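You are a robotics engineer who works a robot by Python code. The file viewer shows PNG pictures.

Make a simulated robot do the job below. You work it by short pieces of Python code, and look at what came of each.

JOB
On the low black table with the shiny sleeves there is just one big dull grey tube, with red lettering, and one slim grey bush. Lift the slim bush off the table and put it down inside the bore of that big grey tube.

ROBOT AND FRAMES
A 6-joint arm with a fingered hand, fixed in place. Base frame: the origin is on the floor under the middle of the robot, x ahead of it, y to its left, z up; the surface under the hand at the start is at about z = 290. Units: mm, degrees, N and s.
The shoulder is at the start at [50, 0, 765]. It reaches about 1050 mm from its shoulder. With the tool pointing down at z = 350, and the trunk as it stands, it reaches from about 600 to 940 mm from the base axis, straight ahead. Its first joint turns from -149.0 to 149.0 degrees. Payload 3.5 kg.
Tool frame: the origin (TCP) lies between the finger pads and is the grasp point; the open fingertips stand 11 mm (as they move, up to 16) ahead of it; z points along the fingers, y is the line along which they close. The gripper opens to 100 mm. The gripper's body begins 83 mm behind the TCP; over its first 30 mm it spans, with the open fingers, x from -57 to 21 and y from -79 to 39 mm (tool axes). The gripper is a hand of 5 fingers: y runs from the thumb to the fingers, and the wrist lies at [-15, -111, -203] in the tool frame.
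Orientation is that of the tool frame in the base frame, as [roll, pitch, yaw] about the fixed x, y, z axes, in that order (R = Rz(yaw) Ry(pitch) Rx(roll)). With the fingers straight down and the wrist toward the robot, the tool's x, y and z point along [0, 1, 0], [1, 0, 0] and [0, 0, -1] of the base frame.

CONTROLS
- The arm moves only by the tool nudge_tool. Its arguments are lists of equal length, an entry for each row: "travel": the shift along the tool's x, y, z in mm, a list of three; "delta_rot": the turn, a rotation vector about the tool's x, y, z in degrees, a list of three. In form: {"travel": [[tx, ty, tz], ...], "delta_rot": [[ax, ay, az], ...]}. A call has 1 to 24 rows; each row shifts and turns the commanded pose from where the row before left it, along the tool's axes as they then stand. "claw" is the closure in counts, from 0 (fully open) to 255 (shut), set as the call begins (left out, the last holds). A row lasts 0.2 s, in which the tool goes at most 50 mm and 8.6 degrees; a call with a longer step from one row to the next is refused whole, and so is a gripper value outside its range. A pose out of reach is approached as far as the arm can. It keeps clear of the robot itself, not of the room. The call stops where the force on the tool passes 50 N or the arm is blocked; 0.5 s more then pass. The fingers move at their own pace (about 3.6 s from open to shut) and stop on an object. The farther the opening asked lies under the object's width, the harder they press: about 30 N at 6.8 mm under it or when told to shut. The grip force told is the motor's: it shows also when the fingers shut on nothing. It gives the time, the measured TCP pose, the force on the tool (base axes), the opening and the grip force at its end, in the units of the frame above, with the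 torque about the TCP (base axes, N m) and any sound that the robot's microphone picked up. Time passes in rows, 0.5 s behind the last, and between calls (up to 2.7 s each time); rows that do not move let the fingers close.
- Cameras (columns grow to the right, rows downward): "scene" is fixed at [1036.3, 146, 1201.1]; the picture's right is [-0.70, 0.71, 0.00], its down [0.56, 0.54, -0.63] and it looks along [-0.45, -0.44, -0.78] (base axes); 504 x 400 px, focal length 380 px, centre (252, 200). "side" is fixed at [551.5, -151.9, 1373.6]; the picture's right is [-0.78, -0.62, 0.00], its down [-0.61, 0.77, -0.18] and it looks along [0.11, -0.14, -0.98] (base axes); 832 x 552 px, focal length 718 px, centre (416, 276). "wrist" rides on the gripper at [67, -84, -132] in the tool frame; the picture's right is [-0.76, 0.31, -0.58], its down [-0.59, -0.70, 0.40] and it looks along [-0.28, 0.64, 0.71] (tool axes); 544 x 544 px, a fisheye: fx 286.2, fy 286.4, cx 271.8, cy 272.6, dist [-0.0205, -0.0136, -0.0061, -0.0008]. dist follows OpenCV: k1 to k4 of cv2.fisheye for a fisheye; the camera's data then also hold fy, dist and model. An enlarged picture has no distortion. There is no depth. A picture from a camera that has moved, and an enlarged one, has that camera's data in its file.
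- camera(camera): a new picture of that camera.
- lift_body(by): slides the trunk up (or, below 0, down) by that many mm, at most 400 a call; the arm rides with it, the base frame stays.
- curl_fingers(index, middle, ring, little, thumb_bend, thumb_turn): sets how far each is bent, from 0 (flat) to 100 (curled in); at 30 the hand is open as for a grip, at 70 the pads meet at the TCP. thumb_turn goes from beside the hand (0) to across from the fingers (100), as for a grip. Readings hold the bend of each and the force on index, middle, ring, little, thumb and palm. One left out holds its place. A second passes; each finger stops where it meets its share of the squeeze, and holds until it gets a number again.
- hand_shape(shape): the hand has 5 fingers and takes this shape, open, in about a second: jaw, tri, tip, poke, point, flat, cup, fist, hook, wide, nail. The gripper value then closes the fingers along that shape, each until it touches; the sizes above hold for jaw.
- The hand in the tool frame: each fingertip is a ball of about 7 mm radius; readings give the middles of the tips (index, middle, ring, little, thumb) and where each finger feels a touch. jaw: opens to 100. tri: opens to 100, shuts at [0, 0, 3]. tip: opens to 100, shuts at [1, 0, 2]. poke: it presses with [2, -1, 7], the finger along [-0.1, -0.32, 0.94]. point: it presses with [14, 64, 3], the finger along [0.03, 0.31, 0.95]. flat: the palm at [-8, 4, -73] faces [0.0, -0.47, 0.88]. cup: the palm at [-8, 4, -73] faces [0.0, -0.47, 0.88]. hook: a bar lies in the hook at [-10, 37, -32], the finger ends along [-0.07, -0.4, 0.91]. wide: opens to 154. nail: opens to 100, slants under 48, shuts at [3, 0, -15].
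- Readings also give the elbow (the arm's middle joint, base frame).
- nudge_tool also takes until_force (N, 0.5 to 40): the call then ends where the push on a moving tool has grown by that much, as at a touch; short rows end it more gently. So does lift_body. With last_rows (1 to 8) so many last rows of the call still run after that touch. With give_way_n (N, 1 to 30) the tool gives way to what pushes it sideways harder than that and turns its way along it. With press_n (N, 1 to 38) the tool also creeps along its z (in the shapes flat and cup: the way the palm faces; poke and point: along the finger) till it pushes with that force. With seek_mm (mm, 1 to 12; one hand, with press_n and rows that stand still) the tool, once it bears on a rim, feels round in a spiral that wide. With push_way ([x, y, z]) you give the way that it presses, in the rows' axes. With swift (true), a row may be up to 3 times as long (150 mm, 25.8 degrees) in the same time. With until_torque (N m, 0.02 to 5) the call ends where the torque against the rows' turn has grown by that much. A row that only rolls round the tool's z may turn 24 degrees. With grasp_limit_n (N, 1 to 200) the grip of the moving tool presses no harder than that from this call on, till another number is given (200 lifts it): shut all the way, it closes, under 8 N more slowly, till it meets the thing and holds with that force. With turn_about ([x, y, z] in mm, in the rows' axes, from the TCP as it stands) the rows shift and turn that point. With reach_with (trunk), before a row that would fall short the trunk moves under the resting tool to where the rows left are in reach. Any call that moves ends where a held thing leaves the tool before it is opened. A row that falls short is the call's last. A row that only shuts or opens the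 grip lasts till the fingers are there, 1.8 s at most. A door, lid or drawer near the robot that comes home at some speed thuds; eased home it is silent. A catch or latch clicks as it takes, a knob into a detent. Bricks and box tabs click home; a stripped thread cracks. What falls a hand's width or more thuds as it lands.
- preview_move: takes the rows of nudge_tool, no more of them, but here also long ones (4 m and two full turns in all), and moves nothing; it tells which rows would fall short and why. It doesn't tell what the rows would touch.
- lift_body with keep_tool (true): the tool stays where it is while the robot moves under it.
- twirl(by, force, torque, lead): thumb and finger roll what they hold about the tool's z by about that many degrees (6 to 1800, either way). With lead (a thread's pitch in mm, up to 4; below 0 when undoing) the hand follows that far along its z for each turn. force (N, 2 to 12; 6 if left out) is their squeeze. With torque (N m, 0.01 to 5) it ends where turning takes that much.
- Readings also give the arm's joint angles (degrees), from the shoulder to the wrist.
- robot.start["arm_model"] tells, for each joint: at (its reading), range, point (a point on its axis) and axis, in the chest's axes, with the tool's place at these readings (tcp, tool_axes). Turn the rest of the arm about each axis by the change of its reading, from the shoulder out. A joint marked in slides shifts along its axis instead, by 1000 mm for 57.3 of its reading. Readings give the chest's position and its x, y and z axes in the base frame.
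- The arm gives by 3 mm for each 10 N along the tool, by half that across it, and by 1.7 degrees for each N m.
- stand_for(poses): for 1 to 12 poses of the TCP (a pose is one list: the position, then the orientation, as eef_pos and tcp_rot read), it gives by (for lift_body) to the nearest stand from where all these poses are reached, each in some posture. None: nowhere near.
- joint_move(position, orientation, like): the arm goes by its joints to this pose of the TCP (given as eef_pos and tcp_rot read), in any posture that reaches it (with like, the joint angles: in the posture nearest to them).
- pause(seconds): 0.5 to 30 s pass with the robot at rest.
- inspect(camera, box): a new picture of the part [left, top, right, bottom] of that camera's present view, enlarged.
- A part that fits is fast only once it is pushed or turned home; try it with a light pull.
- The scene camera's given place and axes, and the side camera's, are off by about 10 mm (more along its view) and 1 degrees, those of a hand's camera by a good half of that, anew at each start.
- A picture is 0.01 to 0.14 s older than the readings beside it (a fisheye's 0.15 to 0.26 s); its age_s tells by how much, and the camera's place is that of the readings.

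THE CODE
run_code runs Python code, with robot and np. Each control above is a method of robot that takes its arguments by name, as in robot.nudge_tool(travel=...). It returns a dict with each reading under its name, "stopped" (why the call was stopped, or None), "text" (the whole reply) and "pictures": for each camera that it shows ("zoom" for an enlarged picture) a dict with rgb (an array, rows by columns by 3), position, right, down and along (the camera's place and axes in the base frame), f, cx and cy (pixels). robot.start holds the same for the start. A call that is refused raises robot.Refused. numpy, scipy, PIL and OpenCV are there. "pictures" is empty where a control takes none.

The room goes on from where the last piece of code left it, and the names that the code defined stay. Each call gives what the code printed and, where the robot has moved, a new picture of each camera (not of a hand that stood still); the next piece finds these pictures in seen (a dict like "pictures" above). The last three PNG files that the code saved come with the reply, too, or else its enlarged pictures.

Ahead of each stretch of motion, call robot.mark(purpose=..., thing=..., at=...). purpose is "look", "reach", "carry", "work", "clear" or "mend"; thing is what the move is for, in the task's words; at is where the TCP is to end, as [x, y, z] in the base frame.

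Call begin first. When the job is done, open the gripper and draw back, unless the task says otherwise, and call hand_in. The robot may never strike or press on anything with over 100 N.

Request:
begin()

```text
The code runs in /workdir/runs/start0.
time: 0.0
eef_pos: [535.1, -515.6, 747.7]
tcp_rot: [179.9, 0.1, 90.2]
wrist_force: [-0.2, -0.4, -0.6]
ft_torque: [0.0, -0.04, -0.02]
gripper_width: 99.7
grasp_force: 0.2
shape: jaw
bend: [30.0, 30.0, 30.0, 30.0, 30.0, 98.0]
finger forces: [0.0, 0.0, 0.0, 0.1, 0.0, 0.0]
fingertips: [[5.7, 55.4, 0.4], [-11.4, 58.1, 3.5], [-28.1, 57.3, -0.3], [-42.5, 52.8, -21.1], [0.6, -58.1, 3.3]]
joint angles: [53.6, 104.6, 0.0, 11.5, 28.5, -82.3, -52.0]
elbow: [381.6, -454.1, 912.8]
trunk travel left (down, up): [-260.0, 450.0]
chest position: [-13.6, 0.4, 771.2]
chest axes: [[0.9998, 0.0004, 0.0206], [-0.0004, 1.0, 0.0011], [-0.0206, -0.0011, 0.9998]]
at 0 s; pictures: scene, wrist, side
```

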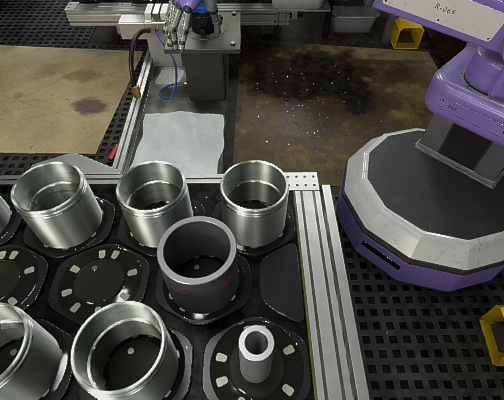

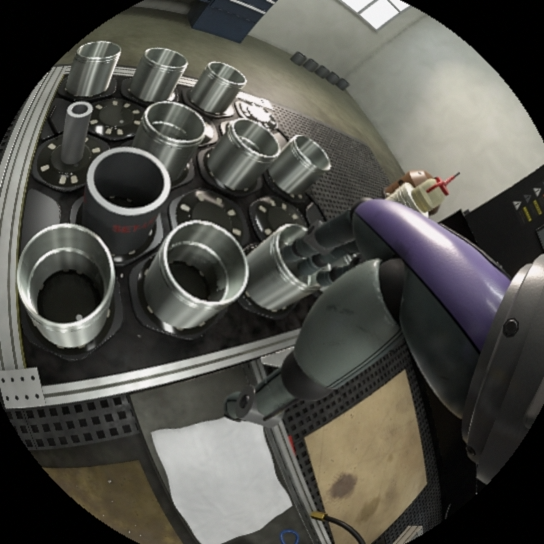

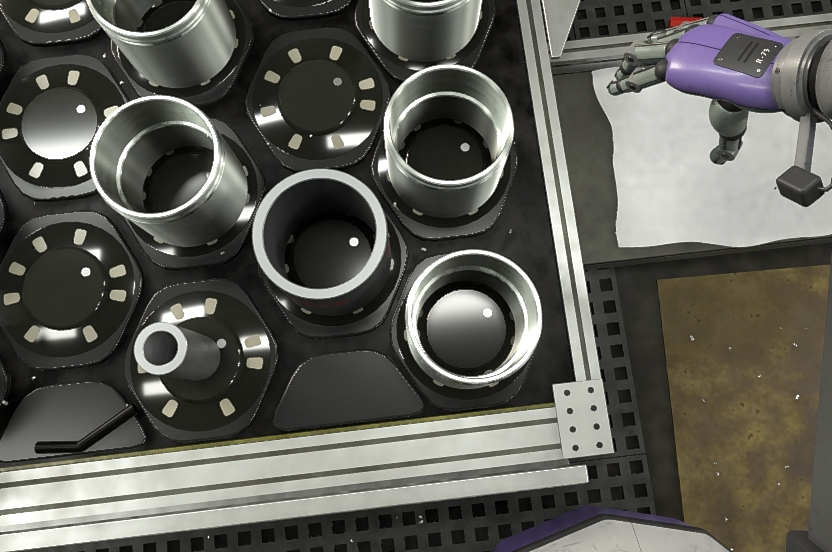

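```python
import json
from PIL import Image
s=robot.start
for k,v in s.items():
    if k not in('pictures','text'): print(k,v)
for k,p in s['pictures'].items():
    print(k,{a:b for a,b in p.items() if a!='rgb'})
z1=robot.inspect(camera='side',box=[115,280,275,420])['pictures']['zoom']
z2=robot.inspect(camera='side',box=[240,160,420,340])['pictures']['zoom']
z3=robot.inspect(camera='scene',box=[140,205,320,400])['pictures']['zoom']
for z in (z1,z2,z3): print(z['rgb'].shape,{a:b for a,b in z.items() if a!='rgb'})
```

```text
stopped None
time 0.0
eef_pos [535.1, -515.6, 747.7]
tcp_rot [179.9, 0.1, 90.2]
wrist_force [-0.2, -0.4, -0.6]
ft_torque [0.0, -0.04, -0.02]
gripper_width 99.7
grasp_force 0.2
shape jaw
bend [30.0, 30.0, 30.0, 30.0, 30.0, 98.0]
finger forces [0.0, 0.0, 0.0, 0.1, 0.0, 0.0]
fingertips [[5.7, 55.4, 0.4], [-11.4, 58.1, 3.5], [-28.1, 57.3, -0.3], [-42.5, 52.8, -21.1], [0.6, -58.1, 3.3]]
joint angles [53.6, 104.6, 0.0, 11.5, 28.5, -82.3, -52.0]
elbow [381.6, -454.1, 912.8]
trunk travel left (down, up) [-260.0, 450.0]
chest position [-13.6, 0.4, 771.2]
chest axes [[0.9998, 0.0004, 0.0206], [-0.0004, 1.0, 0.0011], [-0.0206, -0.0011, 0.9998]]
arm_model {'at': [53.61, 104.59, 0.0, 11.52, 28.47, -82.33, -52.0], 'range': [[-147.0, 147.0], [38.0, 138.0], [0.0, 0.0], [0.0, 19.0], [-164.0, 164.0], [-115.0, 115.0], [-172.0, 172.0]], 'point': [[63.0, 0.7, -137.4], [65.7, 0.8, -7.4], [274.2, -279.6, 79.2], [402.2, -451.8, 132.5], [402.2, -451.8, 132.5], [460.1, -529.6, 156.5], [497.2, -529.7, 103.2]], 'axis': [[-0.0206, -0.0011, -0.9998], [-0.8049, -0.5932, 0.0172], [0.0, 0.0, 0.0], [0.5792, -0.7788, 0.2408], [0.5792, -0.7788, 0.2408], [-0.6459, -0.6186, -0.4474], [0.5702, -0.0012, -0.8215]], 'slides': [False, False, False, True, False, False, False], 'tcp': [563.3, -515.0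, -50.6], 'tool_axes': [[-0.0024, 1.0, -0.0031], [0.9992, 0.0022, -0.039], [-0.039, -0.0032, -0.9992]]}
scene {'position': array([1036.3,  146. , 1201.1]), 'right': array([-0.6996,  0.7145,  0.    ]), 'down': array([ 0.5555,  0.544 , -0.6288]), 'along': array([-0.4493, -0.44  , -0.7775]), 'f': 380.4, 'cx': 252.0, 'cy': 200.0, 'age_s': 0.049}
wrist {'position': array([ 449.9, -448.2,  881.4]), 'right': array([ 0.3071, -0.7555,  0.5787]), 'down': array([-0.7004, -0.5911, -0.4   ]), 'along': array([ 0.6443, -0.2825, -0.7107]), 'f': 286.2, 'cx': 271.8, 'cy': 272.6, 'fy': 286.4, 'dist': array([-0.0205, -0.0136, -0.0061, -0.0008]), 'model': 'fisheye', 'age_s': 0.17}
side {'position': array([ 551.5, -151.9, 1373.6]), 'right': array([-0.7836, -0.6213,  0.    ]), 'down': array([-0.6115,  0.7712, -0.1767]), 'along': array([ 0.1098, -0.1385, -0.9843]), 'f': 717.5, 'cx': 416.0, 'cy': 276.0, 'age_s': 0.061}
(552, 832, 3) {'position': array([ 551.5, -151.9, 1373.6]), 'right': array([-0.7836, -0.6213,  0.    ]), 'down': array([-0.6115,  0.7712, -0.1767]), 'along': array([ 0.1098, -0.1385, -0.9843]), 'f': 2828.9, 'cx': 1287.4, 'cy': -15.8, 'age_s': 0.061}
(552, 832, 3) {'position': array([ 551.5, -151.9, 1373.6]), 'right': array([-0.7836, -0.6213,  0.    ]), 'down': array([-0.6115,  0.7712, -0.1767]), 'along': array([ 0.1098, -0.1385, -0.9843]), 'f': 2200.3, 'cx': 679.7, 'cy': 355.7, 'age_s': 0.061}
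(400, 504, 3) {'position': array([1036.3,  146. , 1201.1]), 'right': array([-0.6996,  0.7145,  0.    ]), 'down': array([ 0.5555,  0.544 , -0.6288]), 'along': array([-0.4493, -0.44  , -0.7775]), 'f': 780.3, 'cx': 297.1, 'cy': -10.3, 'age_s': 0.049}
at 0 s; pictures: 002_zoom.png, 003_zoom.png, 004_zoom.png
```

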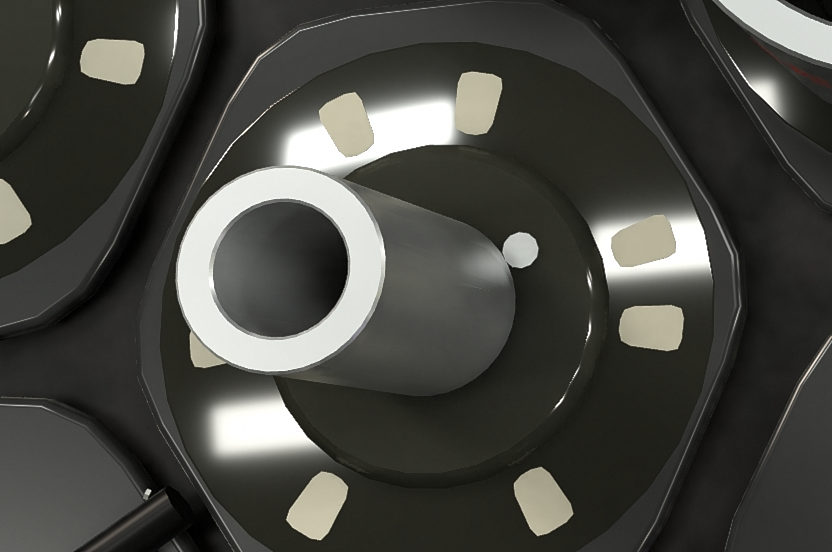

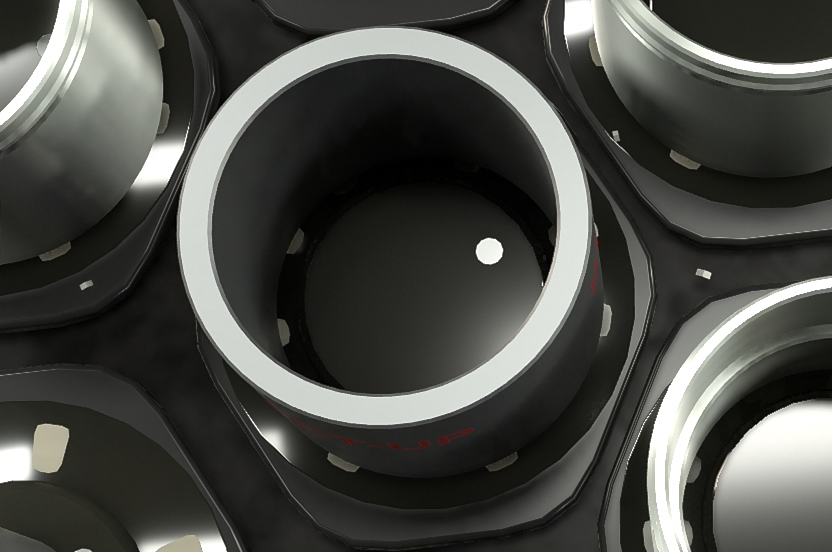

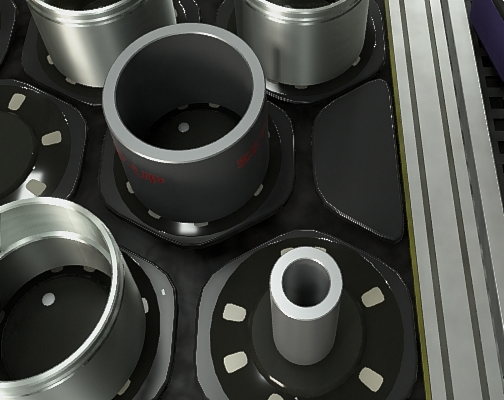

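```python
z4=robot.inspect(camera='scene',box=[200,310,315,400])['pictures']['zoom']
z5=robot.inspect(camera='scene',box=[140,208,260,330])['pictures']['zoom']
z6=robot.inspect(camera='wrist',box=[20,85,200,265])['pictures']['zoom']
for z in (z4,z5,z6): print(z['rgb'].shape,{a:b for a,b in z.items() if a!='rgb'})
def save(z,name,sc=2):
    im=Image.fromarray(z['rgb']); im=im.resize((im.width*sc,im.height*sc),Image.BICUBIC); im.save(name)
save(z4,'a.png');save(z5,'b.png');save(z6,'c.png')
```

```text
(400, 504, 3) {'position': array([1036.3,  146. , 1201.1]), 'right': array([-0.6996,  0.7145,  0.    ]), 'down': array([ 0.5555,  0.544 , -0.6288]), 'along': array([-0.4493, -0.44  , -0.7775]), 'f': 1667.1, 'cx': 227.9, 'cy': -476.5, 'age_s': 0.049}
(400, 504, 3) {'position': array([1036.3,  146. , 1201.1]), 'right': array([-0.6996,  0.7145,  0.    ]), 'down': array([ 0.5555,  0.544 , -0.6288]), 'along': array([-0.4493, -0.44  , -0.7775]), 'f': 1247.2, 'cx': 422.5, 'cy': -26.2, 'age_s': 0.049}
(544, 544, 3) {'position': array([ 449.9, -448.2,  881.4]), 'right': array([ 0.3071, -0.7555,  0.5787]), 'down': array([-0.7004, -0.5911, -0.4   ]), 'along': array([ 0.6443, -0.2825, -0.7107]), 'f': 256.9, 'cx': 550.7, 'cy': 550.7, 'age_s': 0.17}
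at 0 s; pictures: a.png, b.png, c.png
```

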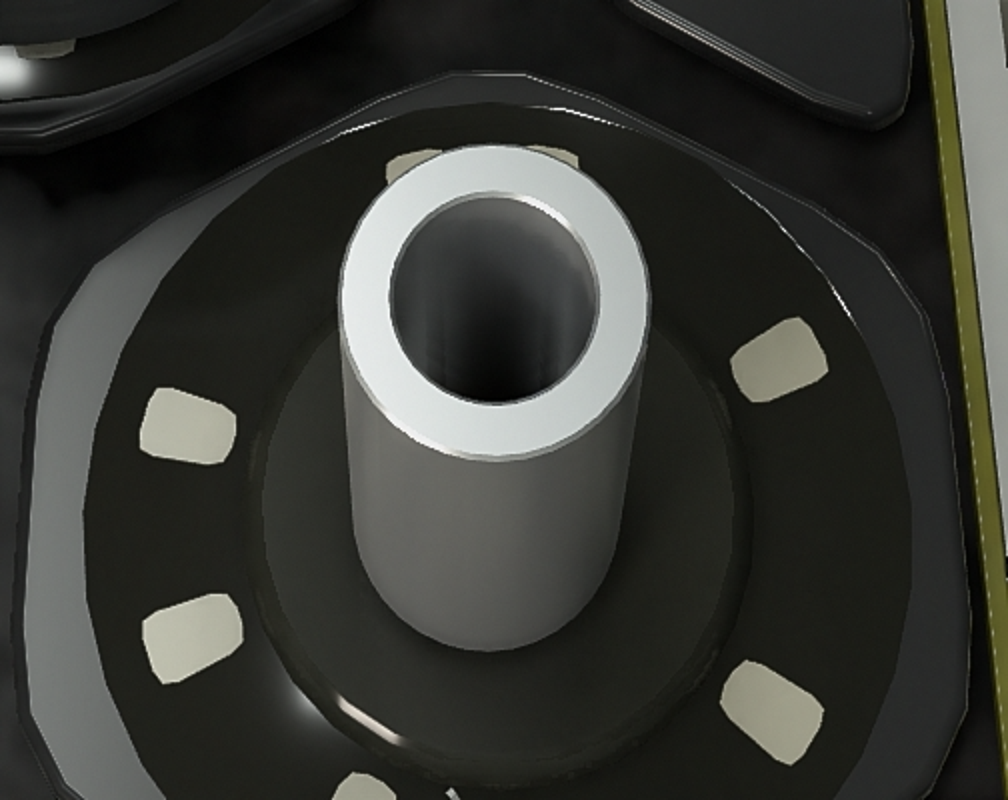

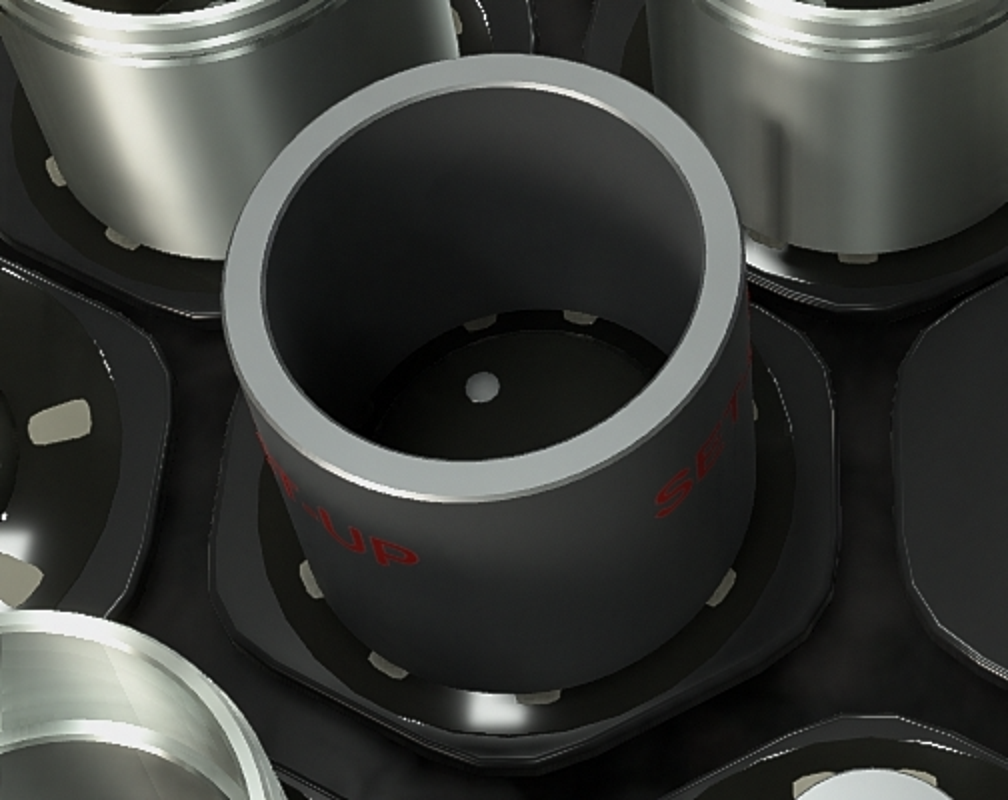

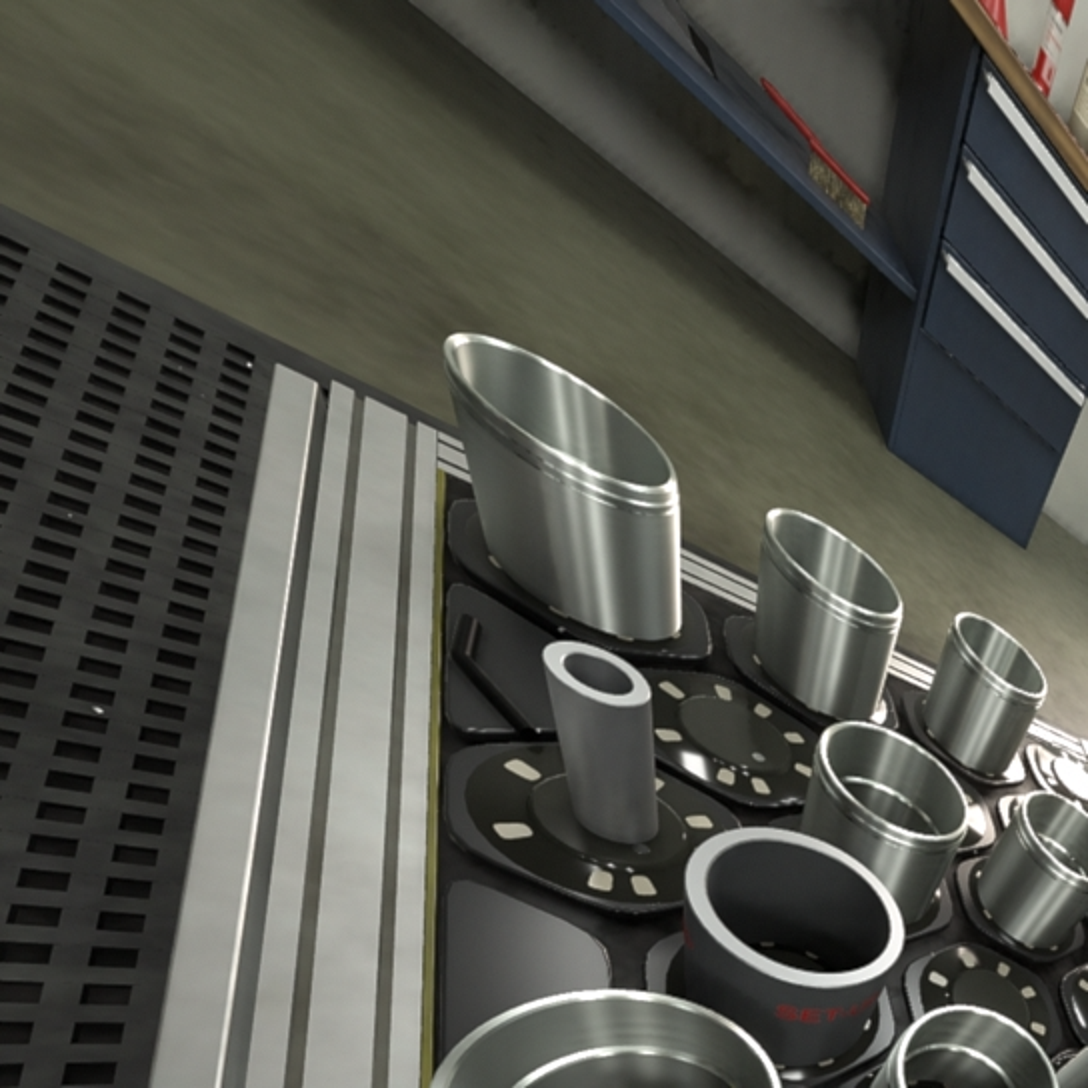

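```python
import cv2
from scipy.spatial.transform import Rotation as Ro
from scipy.optimize import least_squares
def ray(c,u,v):
    if c.get('model')=='fisheye':
        K=np.array([[c['f'],0,c['cx']],[0,c['fy'],c['cy']],[0,0,1.]])
        x,y=cv2.fisheye.undistortPoints(np.array([[[u,v]]],float),K,np.array(c['dist'],float))[0,0]
    else:
        x=(u-c['cx'])/c['f'];y=(v-c['cy'])/c['f']
    d=x*c['right']+y*c['down']+c['along']; return np.array(c['position'],float),d/np.linalg.norm(d)
def tri(rs):
    A=np.zeros((3,3));b=np.zeros(3)
    for o,d in rs:
        M=np.eye(3)-np.outer(d,d);A+=M;b+=M@o
    p=np.linalg.solve(A,b)
    return p.round(1),[round(float(np.linalg.norm(np.cross(p-o,d))),1) for o,d in rs]
def onz(c,u,v,z):
    o,d=ray(c,u,v);return o+d*(z-o[2])/d[2]
print('bush top',tri([ray(z1,280,269),ray(z4,495/2,299/2)]),tri([ray(z1,280,269),ray(z4,495/2,299/2),ray(z6,597/2,674/2)]))
print('tube top',tri([ray(z2,385,225),ray(z5,484/2,272/2)]),tri([ray(z2,385,225),ray(z5,484/2,272/2),ray(z6,795/2,900/2)]))
print('tube dot',tri([ray(z2,489,251),ray(z5,482/2,387/2)]))
print('bush dot',tri([ray(z1,520,249),ray(z6,641/2,847/2)]))
print('pad',tri([ray(z1,478,102),ray(z4,187/2,427/2)]),tri([ray(z1,347,124),ray(z4,192/2,637/2)]),tri([ray(z1,543,501),ray(z4,780/2,360/2)]),tri([ray(z1,317,506),ray(z4,771/2,712/2)]))
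```

```text
bush top (array([851.9, -12.7, 466.5]), [7.3, 7.3]) (array([855.7, -16.6, 460.3]), [12.4, 3.6, 10.3])
tube top (array([ 793.3, -254.1,  458.8]), [9.1, 9.1]) (array([ 794.5, -256.4,  457. ]), [11.2, 7.1, 4.1])
tube dot (array([ 782.1, -291.5,  316.1]), [10.2, 10.2])
bush dot (array([848.6, -48.6, 291.2]), [12.5, 12.5])
pad (array([890.2, -82.1, 303.1]), [9.1, 9.1]) (array([923.7, -44.4, 302.4]), [8.8, 8.8]) (array([770.7,  15.9, 304.1]), [8.0, 8.0]) (array([835.8,  69.8, 302.1]), [8.1, 8.1])
at 0 s; pictures: none, as the robot has not moved
```

```python
z7=robot.inspect(camera='side',box=[590,10,832,215])['pictures']['zoom']
z8=robot.inspect(camera='scene',box=[135,0,235,70])['pictures']['zoom']
z9=robot.inspect(camera='wrist',box=[55,95,115,185])['pictures']['zoom']
for z in (z7,z8,z9): print(z['rgb'].shape,{a:b for a,b in z.items() if a!='rgb'})
save(z7,'a.png');save(z8,'b.png');save(z9,'c.png')
```

```text
(552, 832, 3) {'position': array([ 551.5, -151.9, 1373.6]), 'right': array([-0.7836, -0.6213,  0.    ]), 'down': array([-0.6115,  0.7712, -0.1767]), 'along': array([ 0.1098, -0.1385, -0.9843]), 'f': 1931.9, 'cx': -288.2, 'cy': 716.3, 'age_s': 0.061}
(400, 504, 3) {'position': array([1036.3,  146. , 1201.1]), 'right': array([-0.6996,  0.7145,  0.    ]), 'down': array([ 0.5555,  0.544 , -0.6288]), 'along': array([-0.4493, -0.44  , -0.7775]), 'f': 1917.2, 'cx': 589.7, 'cy': 1008.0, 'age_s': 0.049}
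(544, 544, 3) {'position': array([ 449.9, -448.2,  881.4]), 'right': array([ 0.3071, -0.7555,  0.5787]), 'down': array([-0.7004, -0.5911, -0.4   ]), 'along': array([ 0.6443, -0.2825, -0.7107]), 'f': 795.7, 'cx': 1033.8, 'cy': 829.2, 'age_s': 0.17}
at 0 s; pictures: a.png, b.png, c.png
```

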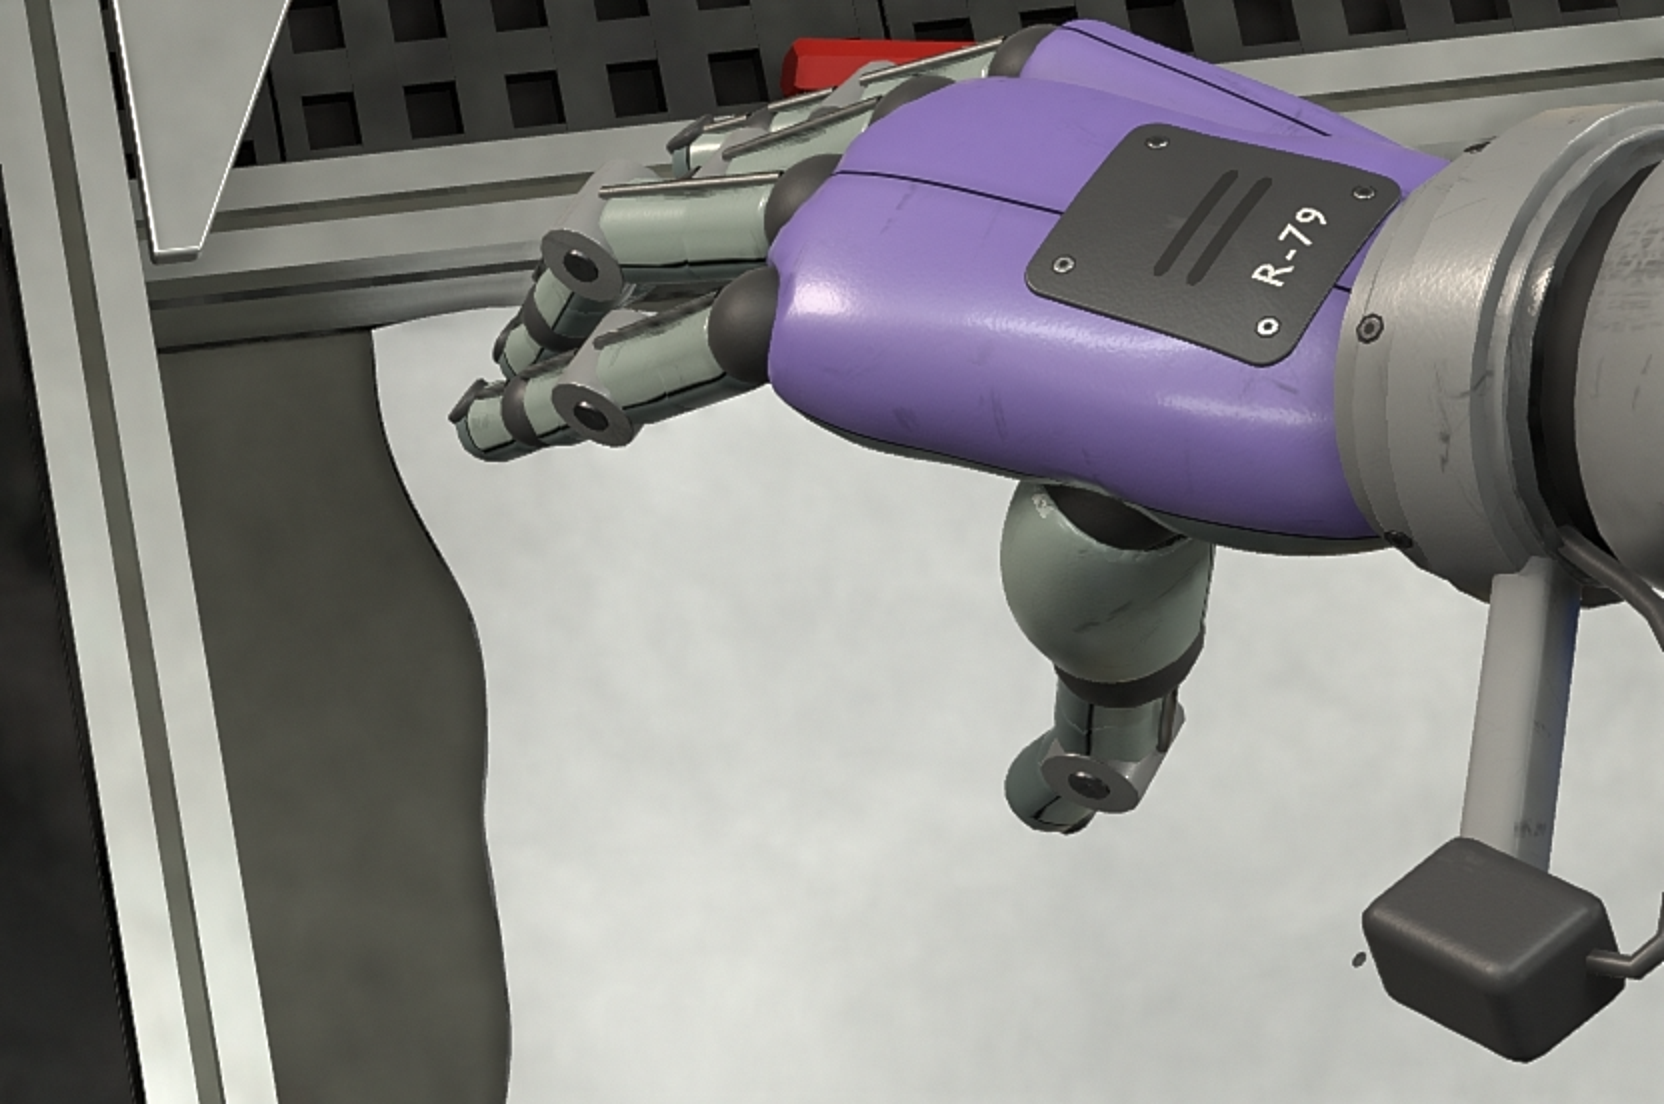

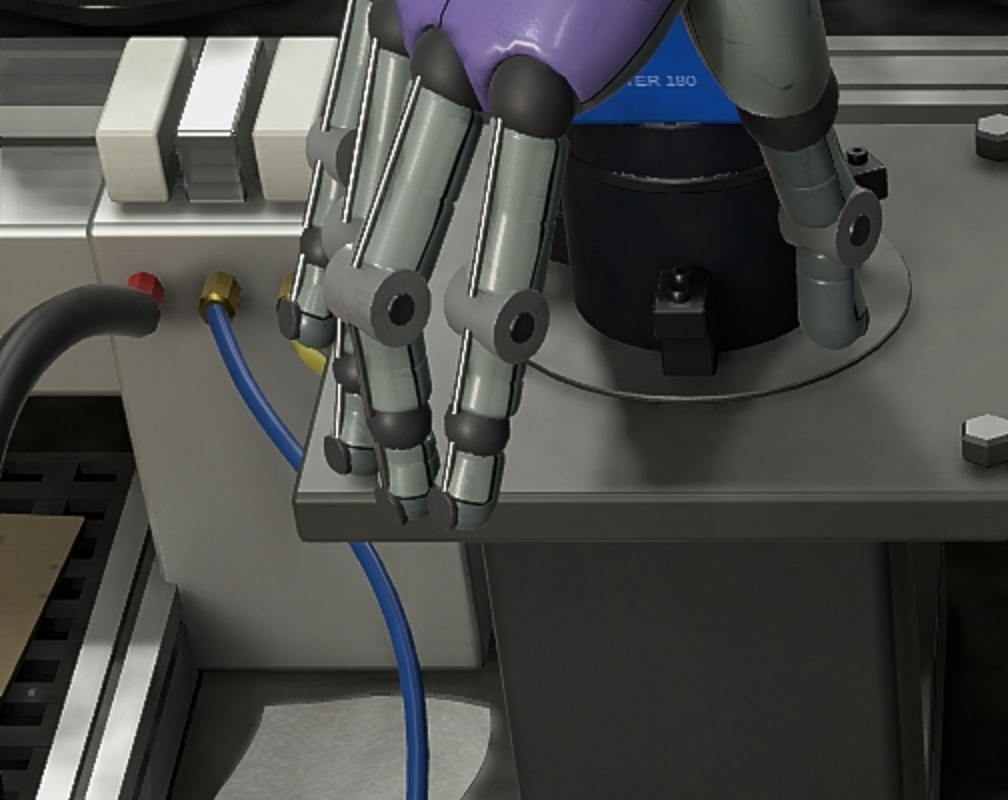

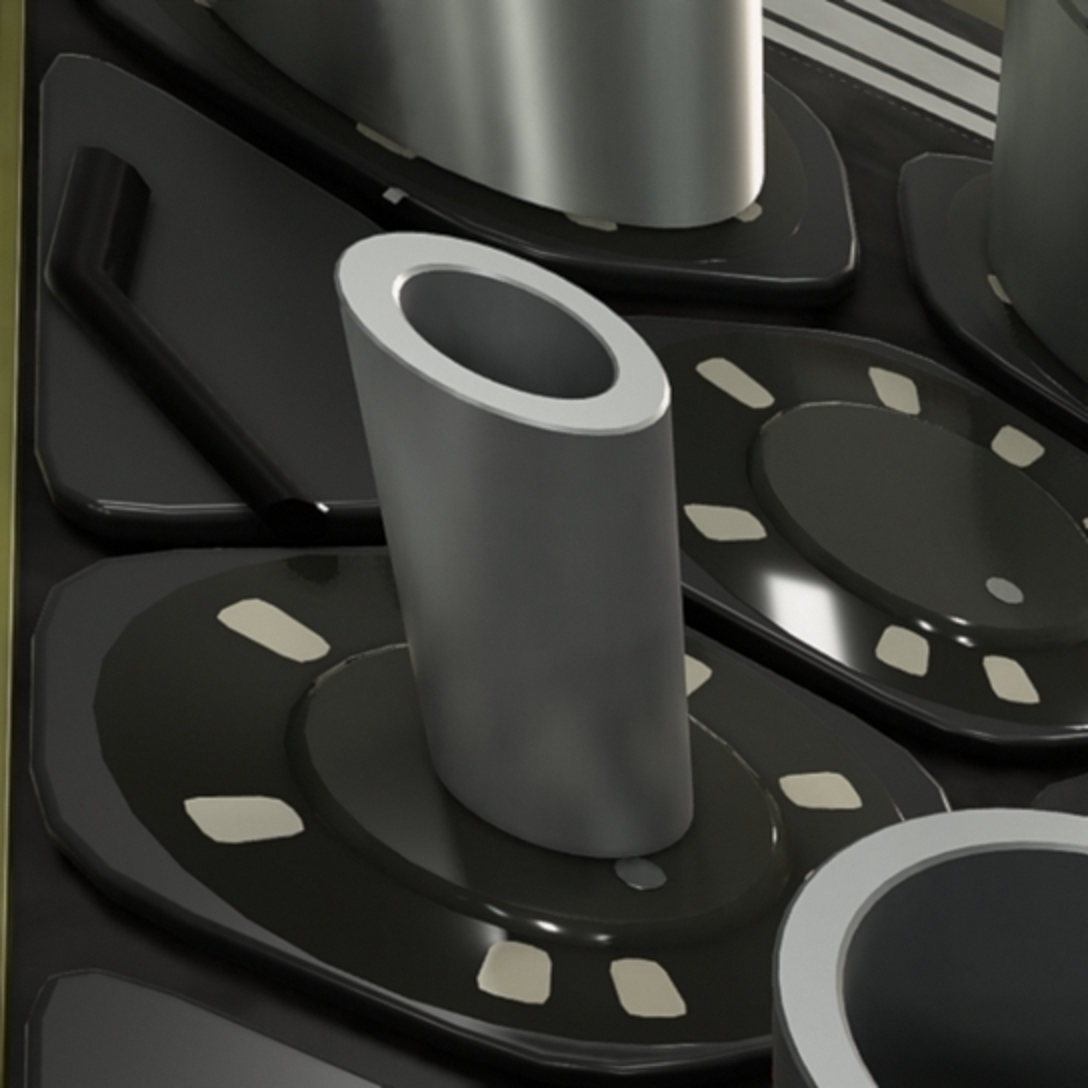

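```python
z10=robot.inspect(camera='side',box=[520,365,660,470])['pictures']['zoom']
z11=robot.inspect(camera='scene',box=[260,150,345,215])['pictures']['zoom']
z12=robot.inspect(camera='wrist',box=[0,355,60,415])['pictures']['zoom']
for z in (z10,z11,z12): print(z['rgb'].shape,{a:b for a,b in z.items() if a!='rgb'})
save(z10,'a.png',1);save(z11,'b.png');save(z12,'c.png')
```

```text
(552, 832, 3) {'position': array([ 551.5, -151.9, 1373.6]), 'right': array([-0.7836, -0.6213,  0.    ]), 'down': array([-0.6115,  0.7712, -0.1767]), 'along': array([ 0.1098, -0.1385, -0.9843]), 'f': 3771.9, 'cx': -498.7, 'cy': -467.9, 'age_s': 0.061}
(400, 504, 3) {'position': array([1036.3,  146. , 1201.1]), 'right': array([-0.6996,  0.7145,  0.    ]), 'down': array([ 0.5555,  0.544 , -0.6288]), 'along': array([-0.4493, -0.44  , -0.7775]), 'f': 2255.5, 'cx': -47.4, 'cy': 303.8, 'age_s': 0.049}
(544, 544, 3) {'position': array([ 449.9, -448.2,  881.4]), 'right': array([ 0.3071, -0.7555,  0.5787]), 'down': array([-0.7004, -0.5911, -0.4   ]), 'along': array([ 0.6443, -0.2825, -0.7107]), 'f': 308.5, 'cx': 661.5, 'cy': -117.9, 'age_s': 0.17}
at 0 s; pictures: a.png, b.png, c.png
```

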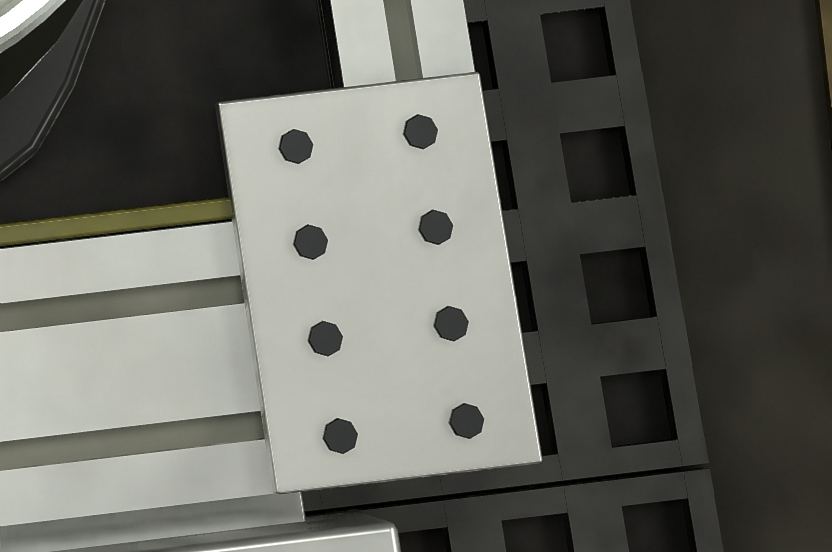

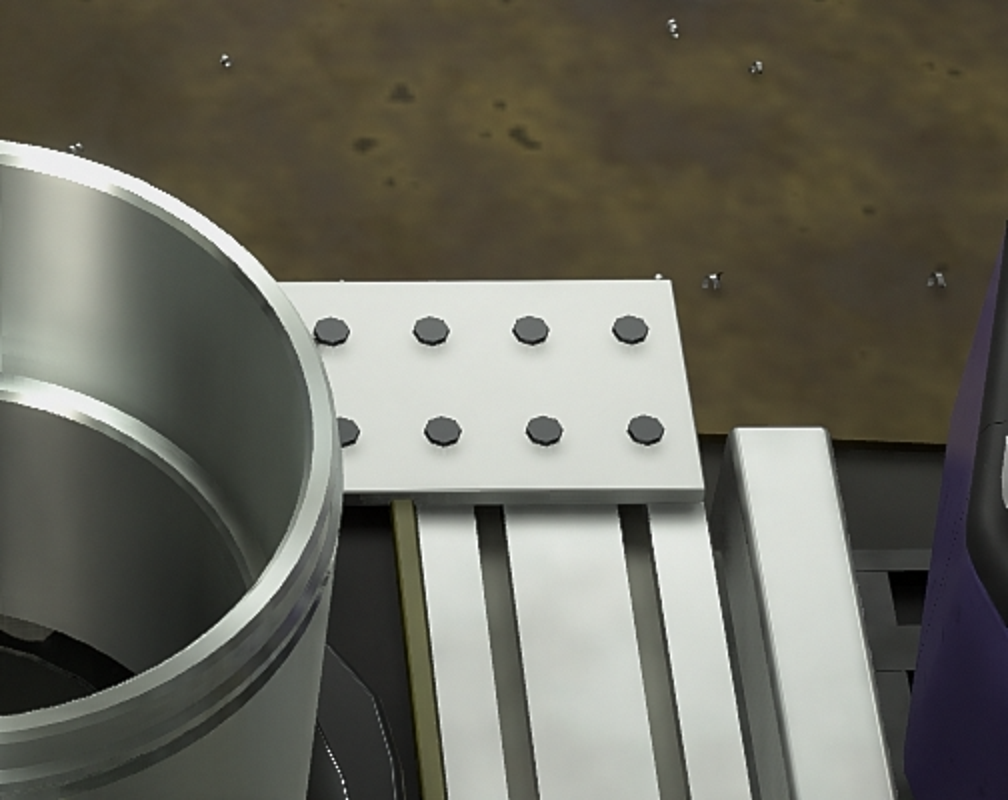

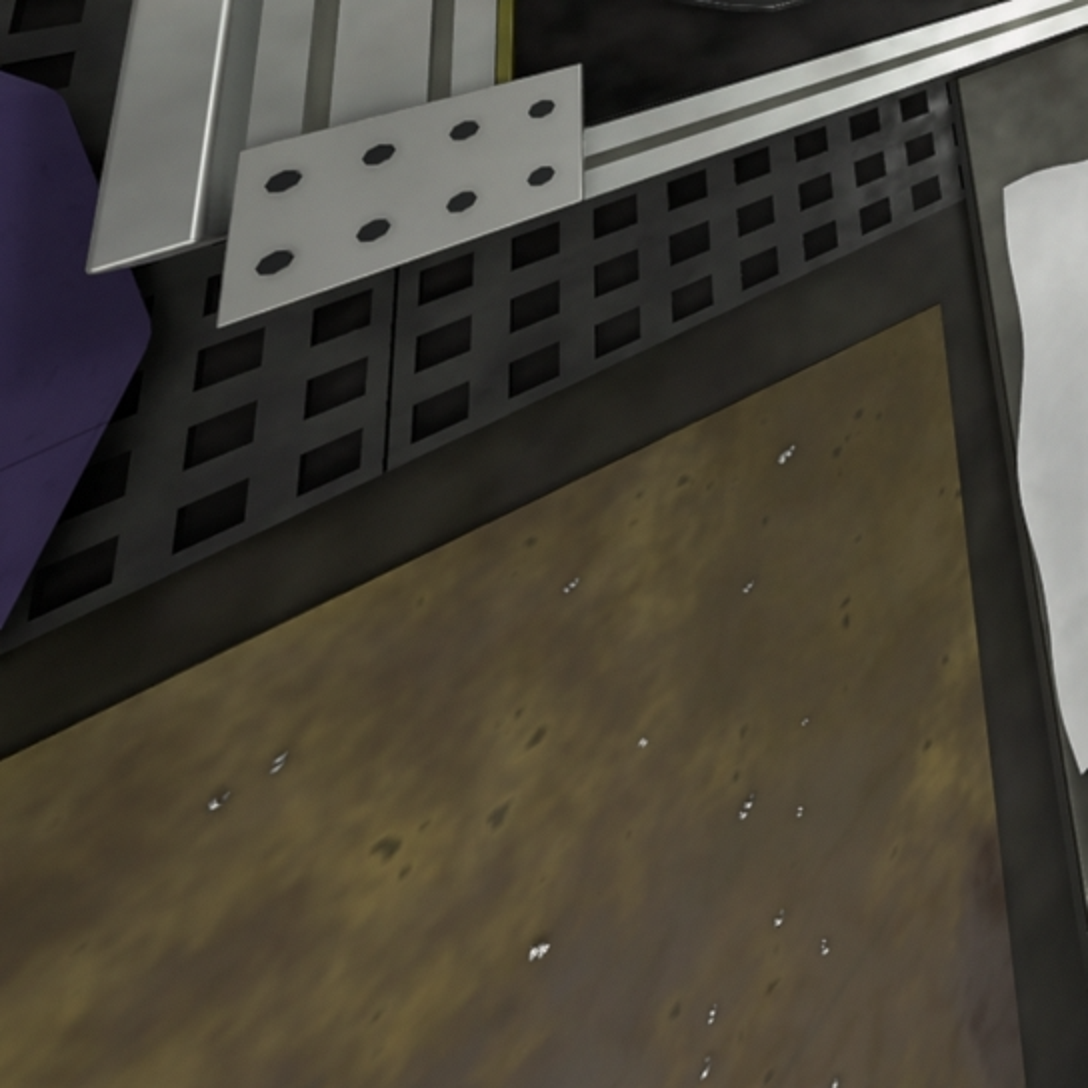

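```python
z13=robot.inspect(camera='side',box=[240,25,400,175])['pictures']['zoom']
z14=robot.inspect(camera='scene',box=[40,235,155,325])['pictures']['zoom']
z15=robot.inspect(camera='wrist',box=[75,120,260,270])['pictures']['zoom']
for z in (z13,z14,z15): print(z['rgb'].shape,{a:b for a,b in z.items() if a!='rgb'})
save(z13,'a.png',1);save(z14,'b.png');save(z15,'c.png')
```

```text
(552, 832, 3) {'position': array([ 551.5, -151.9, 1373.6]), 'right': array([-0.7836, -0.6213,  0.    ]), 'down': array([-0.6115,  0.7712, -0.1767]), 'along': array([ 0.1098, -0.1385, -0.9843]), 'f': 2640.3, 'cx': 769.3, 'cy': 923.7, 'age_s': 0.061}
(400, 504, 3) {'position': array([1036.3,  146. , 1201.1]), 'right': array([-0.6996,  0.7145,  0.    ]), 'down': array([ 0.5555,  0.544 , -0.6288]), 'along': array([-0.4493, -0.44  , -0.7775]), 'f': 1667.1, 'cx': 929.1, 'cy': -150.6, 'age_s': 0.049}
(544, 544, 3) {'position': array([ 449.9, -448.2,  881.4]), 'right': array([ 0.3071, -0.7555,  0.5787]), 'down': array([-0.7004, -0.5911, -0.4   ]), 'along': array([ 0.6443, -0.2825, -0.7107]), 'f': 575.1, 'cx': 567.5, 'cy': 494.3, 'age_s': 0.17}
at 0 s; pictures: a.png, b.png, c.png
```

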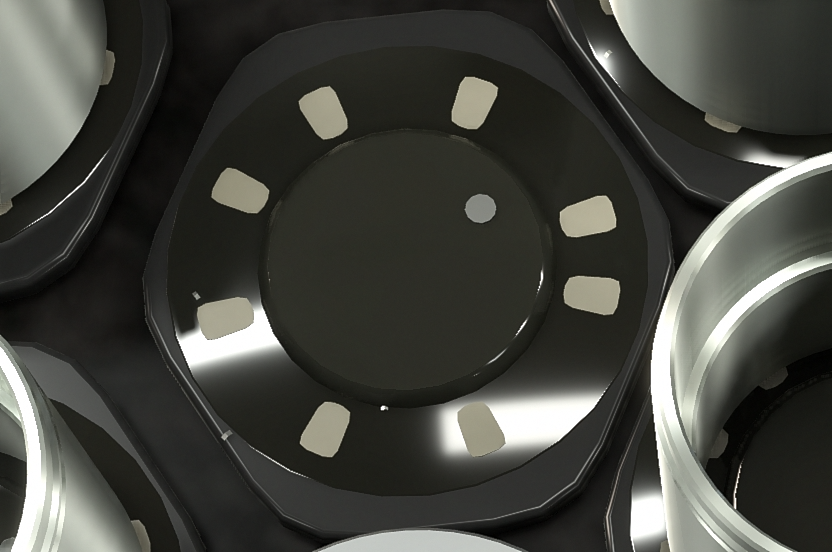

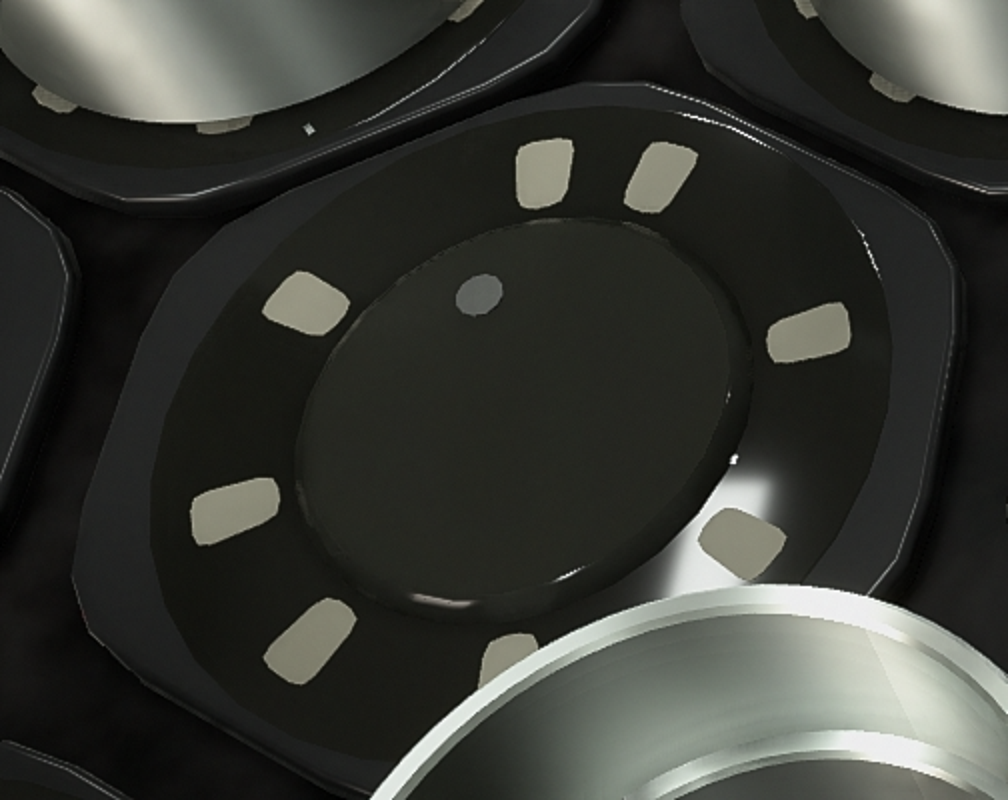

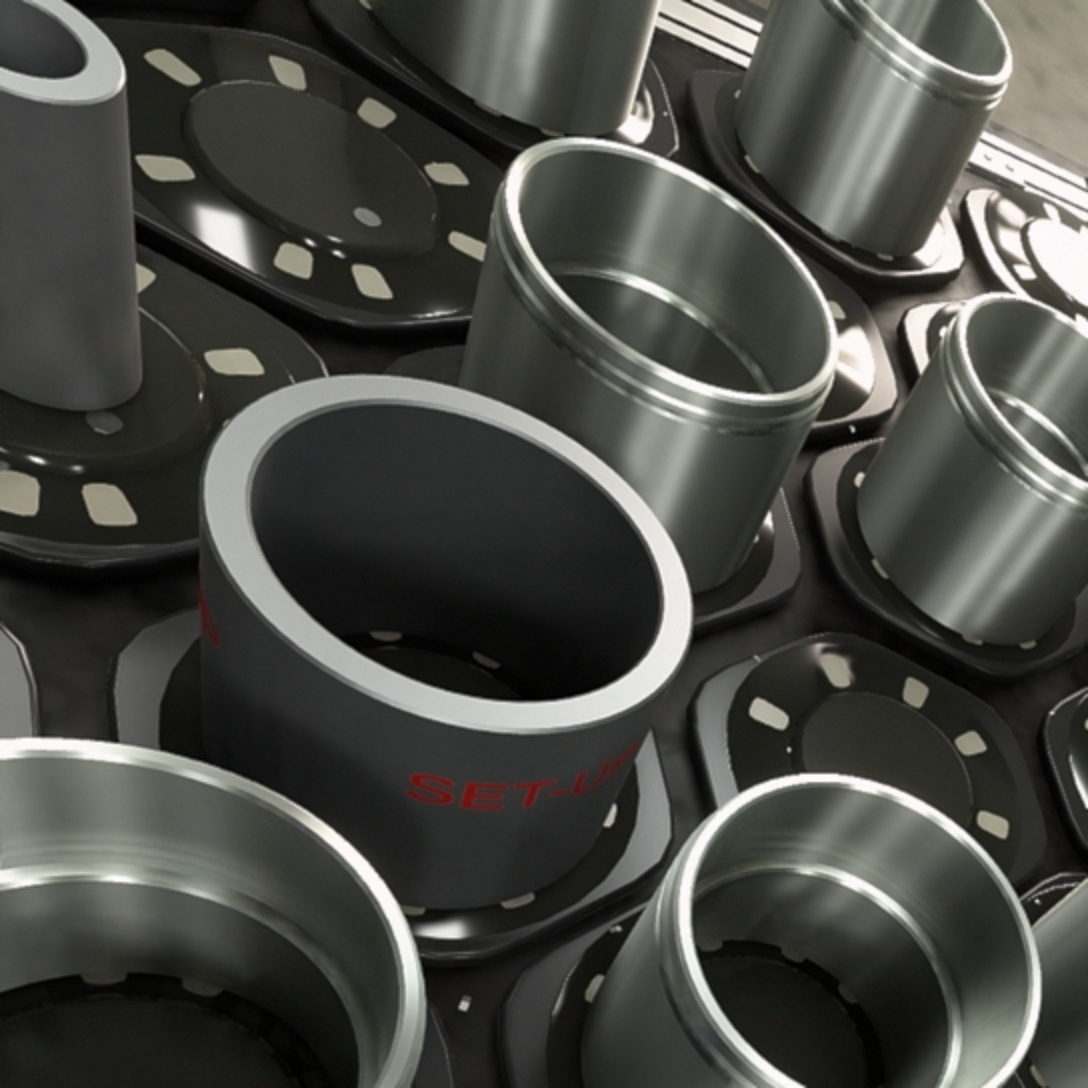

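```python
z16=robot.inspect(camera='wrist',box=[140,350,310,520])['pictures']['zoom']
z17=robot.inspect(camera='wrist',box=[275,210,365,300])['pictures']['zoom']
z18=robot.inspect(camera='scene',box=[120,95,240,190])['pictures']['zoom']
for z in (z16,z17,z18): print(z['rgb'].shape,{a:b for a,b in z.items() if a!='rgb'})
save(z16,'a.png');save(z17,'b.png');save(z18,'c.png')
```

```text
(544, 544, 3) {'position': array([ 449.9, -448.2,  881.4]), 'right': array([ 0.3071, -0.7555,  0.5787]), 'down': array([-0.7004, -0.5911, -0.4   ]), 'along': array([ 0.6443, -0.2825, -0.7107]), 'f': 464.0, 'cx': 406.7, 'cy': -129.9, 'age_s': 0.17}
(544, 544, 3) {'position': array([ 449.9, -448.2,  881.4]), 'right': array([ 0.3071, -0.7555,  0.5787]), 'down': array([-0.7004, -0.5911, -0.4   ]), 'along': array([ 0.6443, -0.2825, -0.7107]), 'f': 1631.0, 'cx': -18.8, 'cy': 379.3, 'age_s': 0.17}
(400, 504, 3) {'position': array([1036.3,  146. , 1201.1]), 'right': array([-0.6996,  0.7145,  0.    ]), 'down': array([ 0.5555,  0.544 , -0.6288]), 'along': array([-0.4493, -0.44  , -0.7775]), 'f': 1597.6, 'cx': 554.4, 'cy': 441.5, 'age_s': 0.049}
at 0 s; pictures: a.png, b.png, c.png
```

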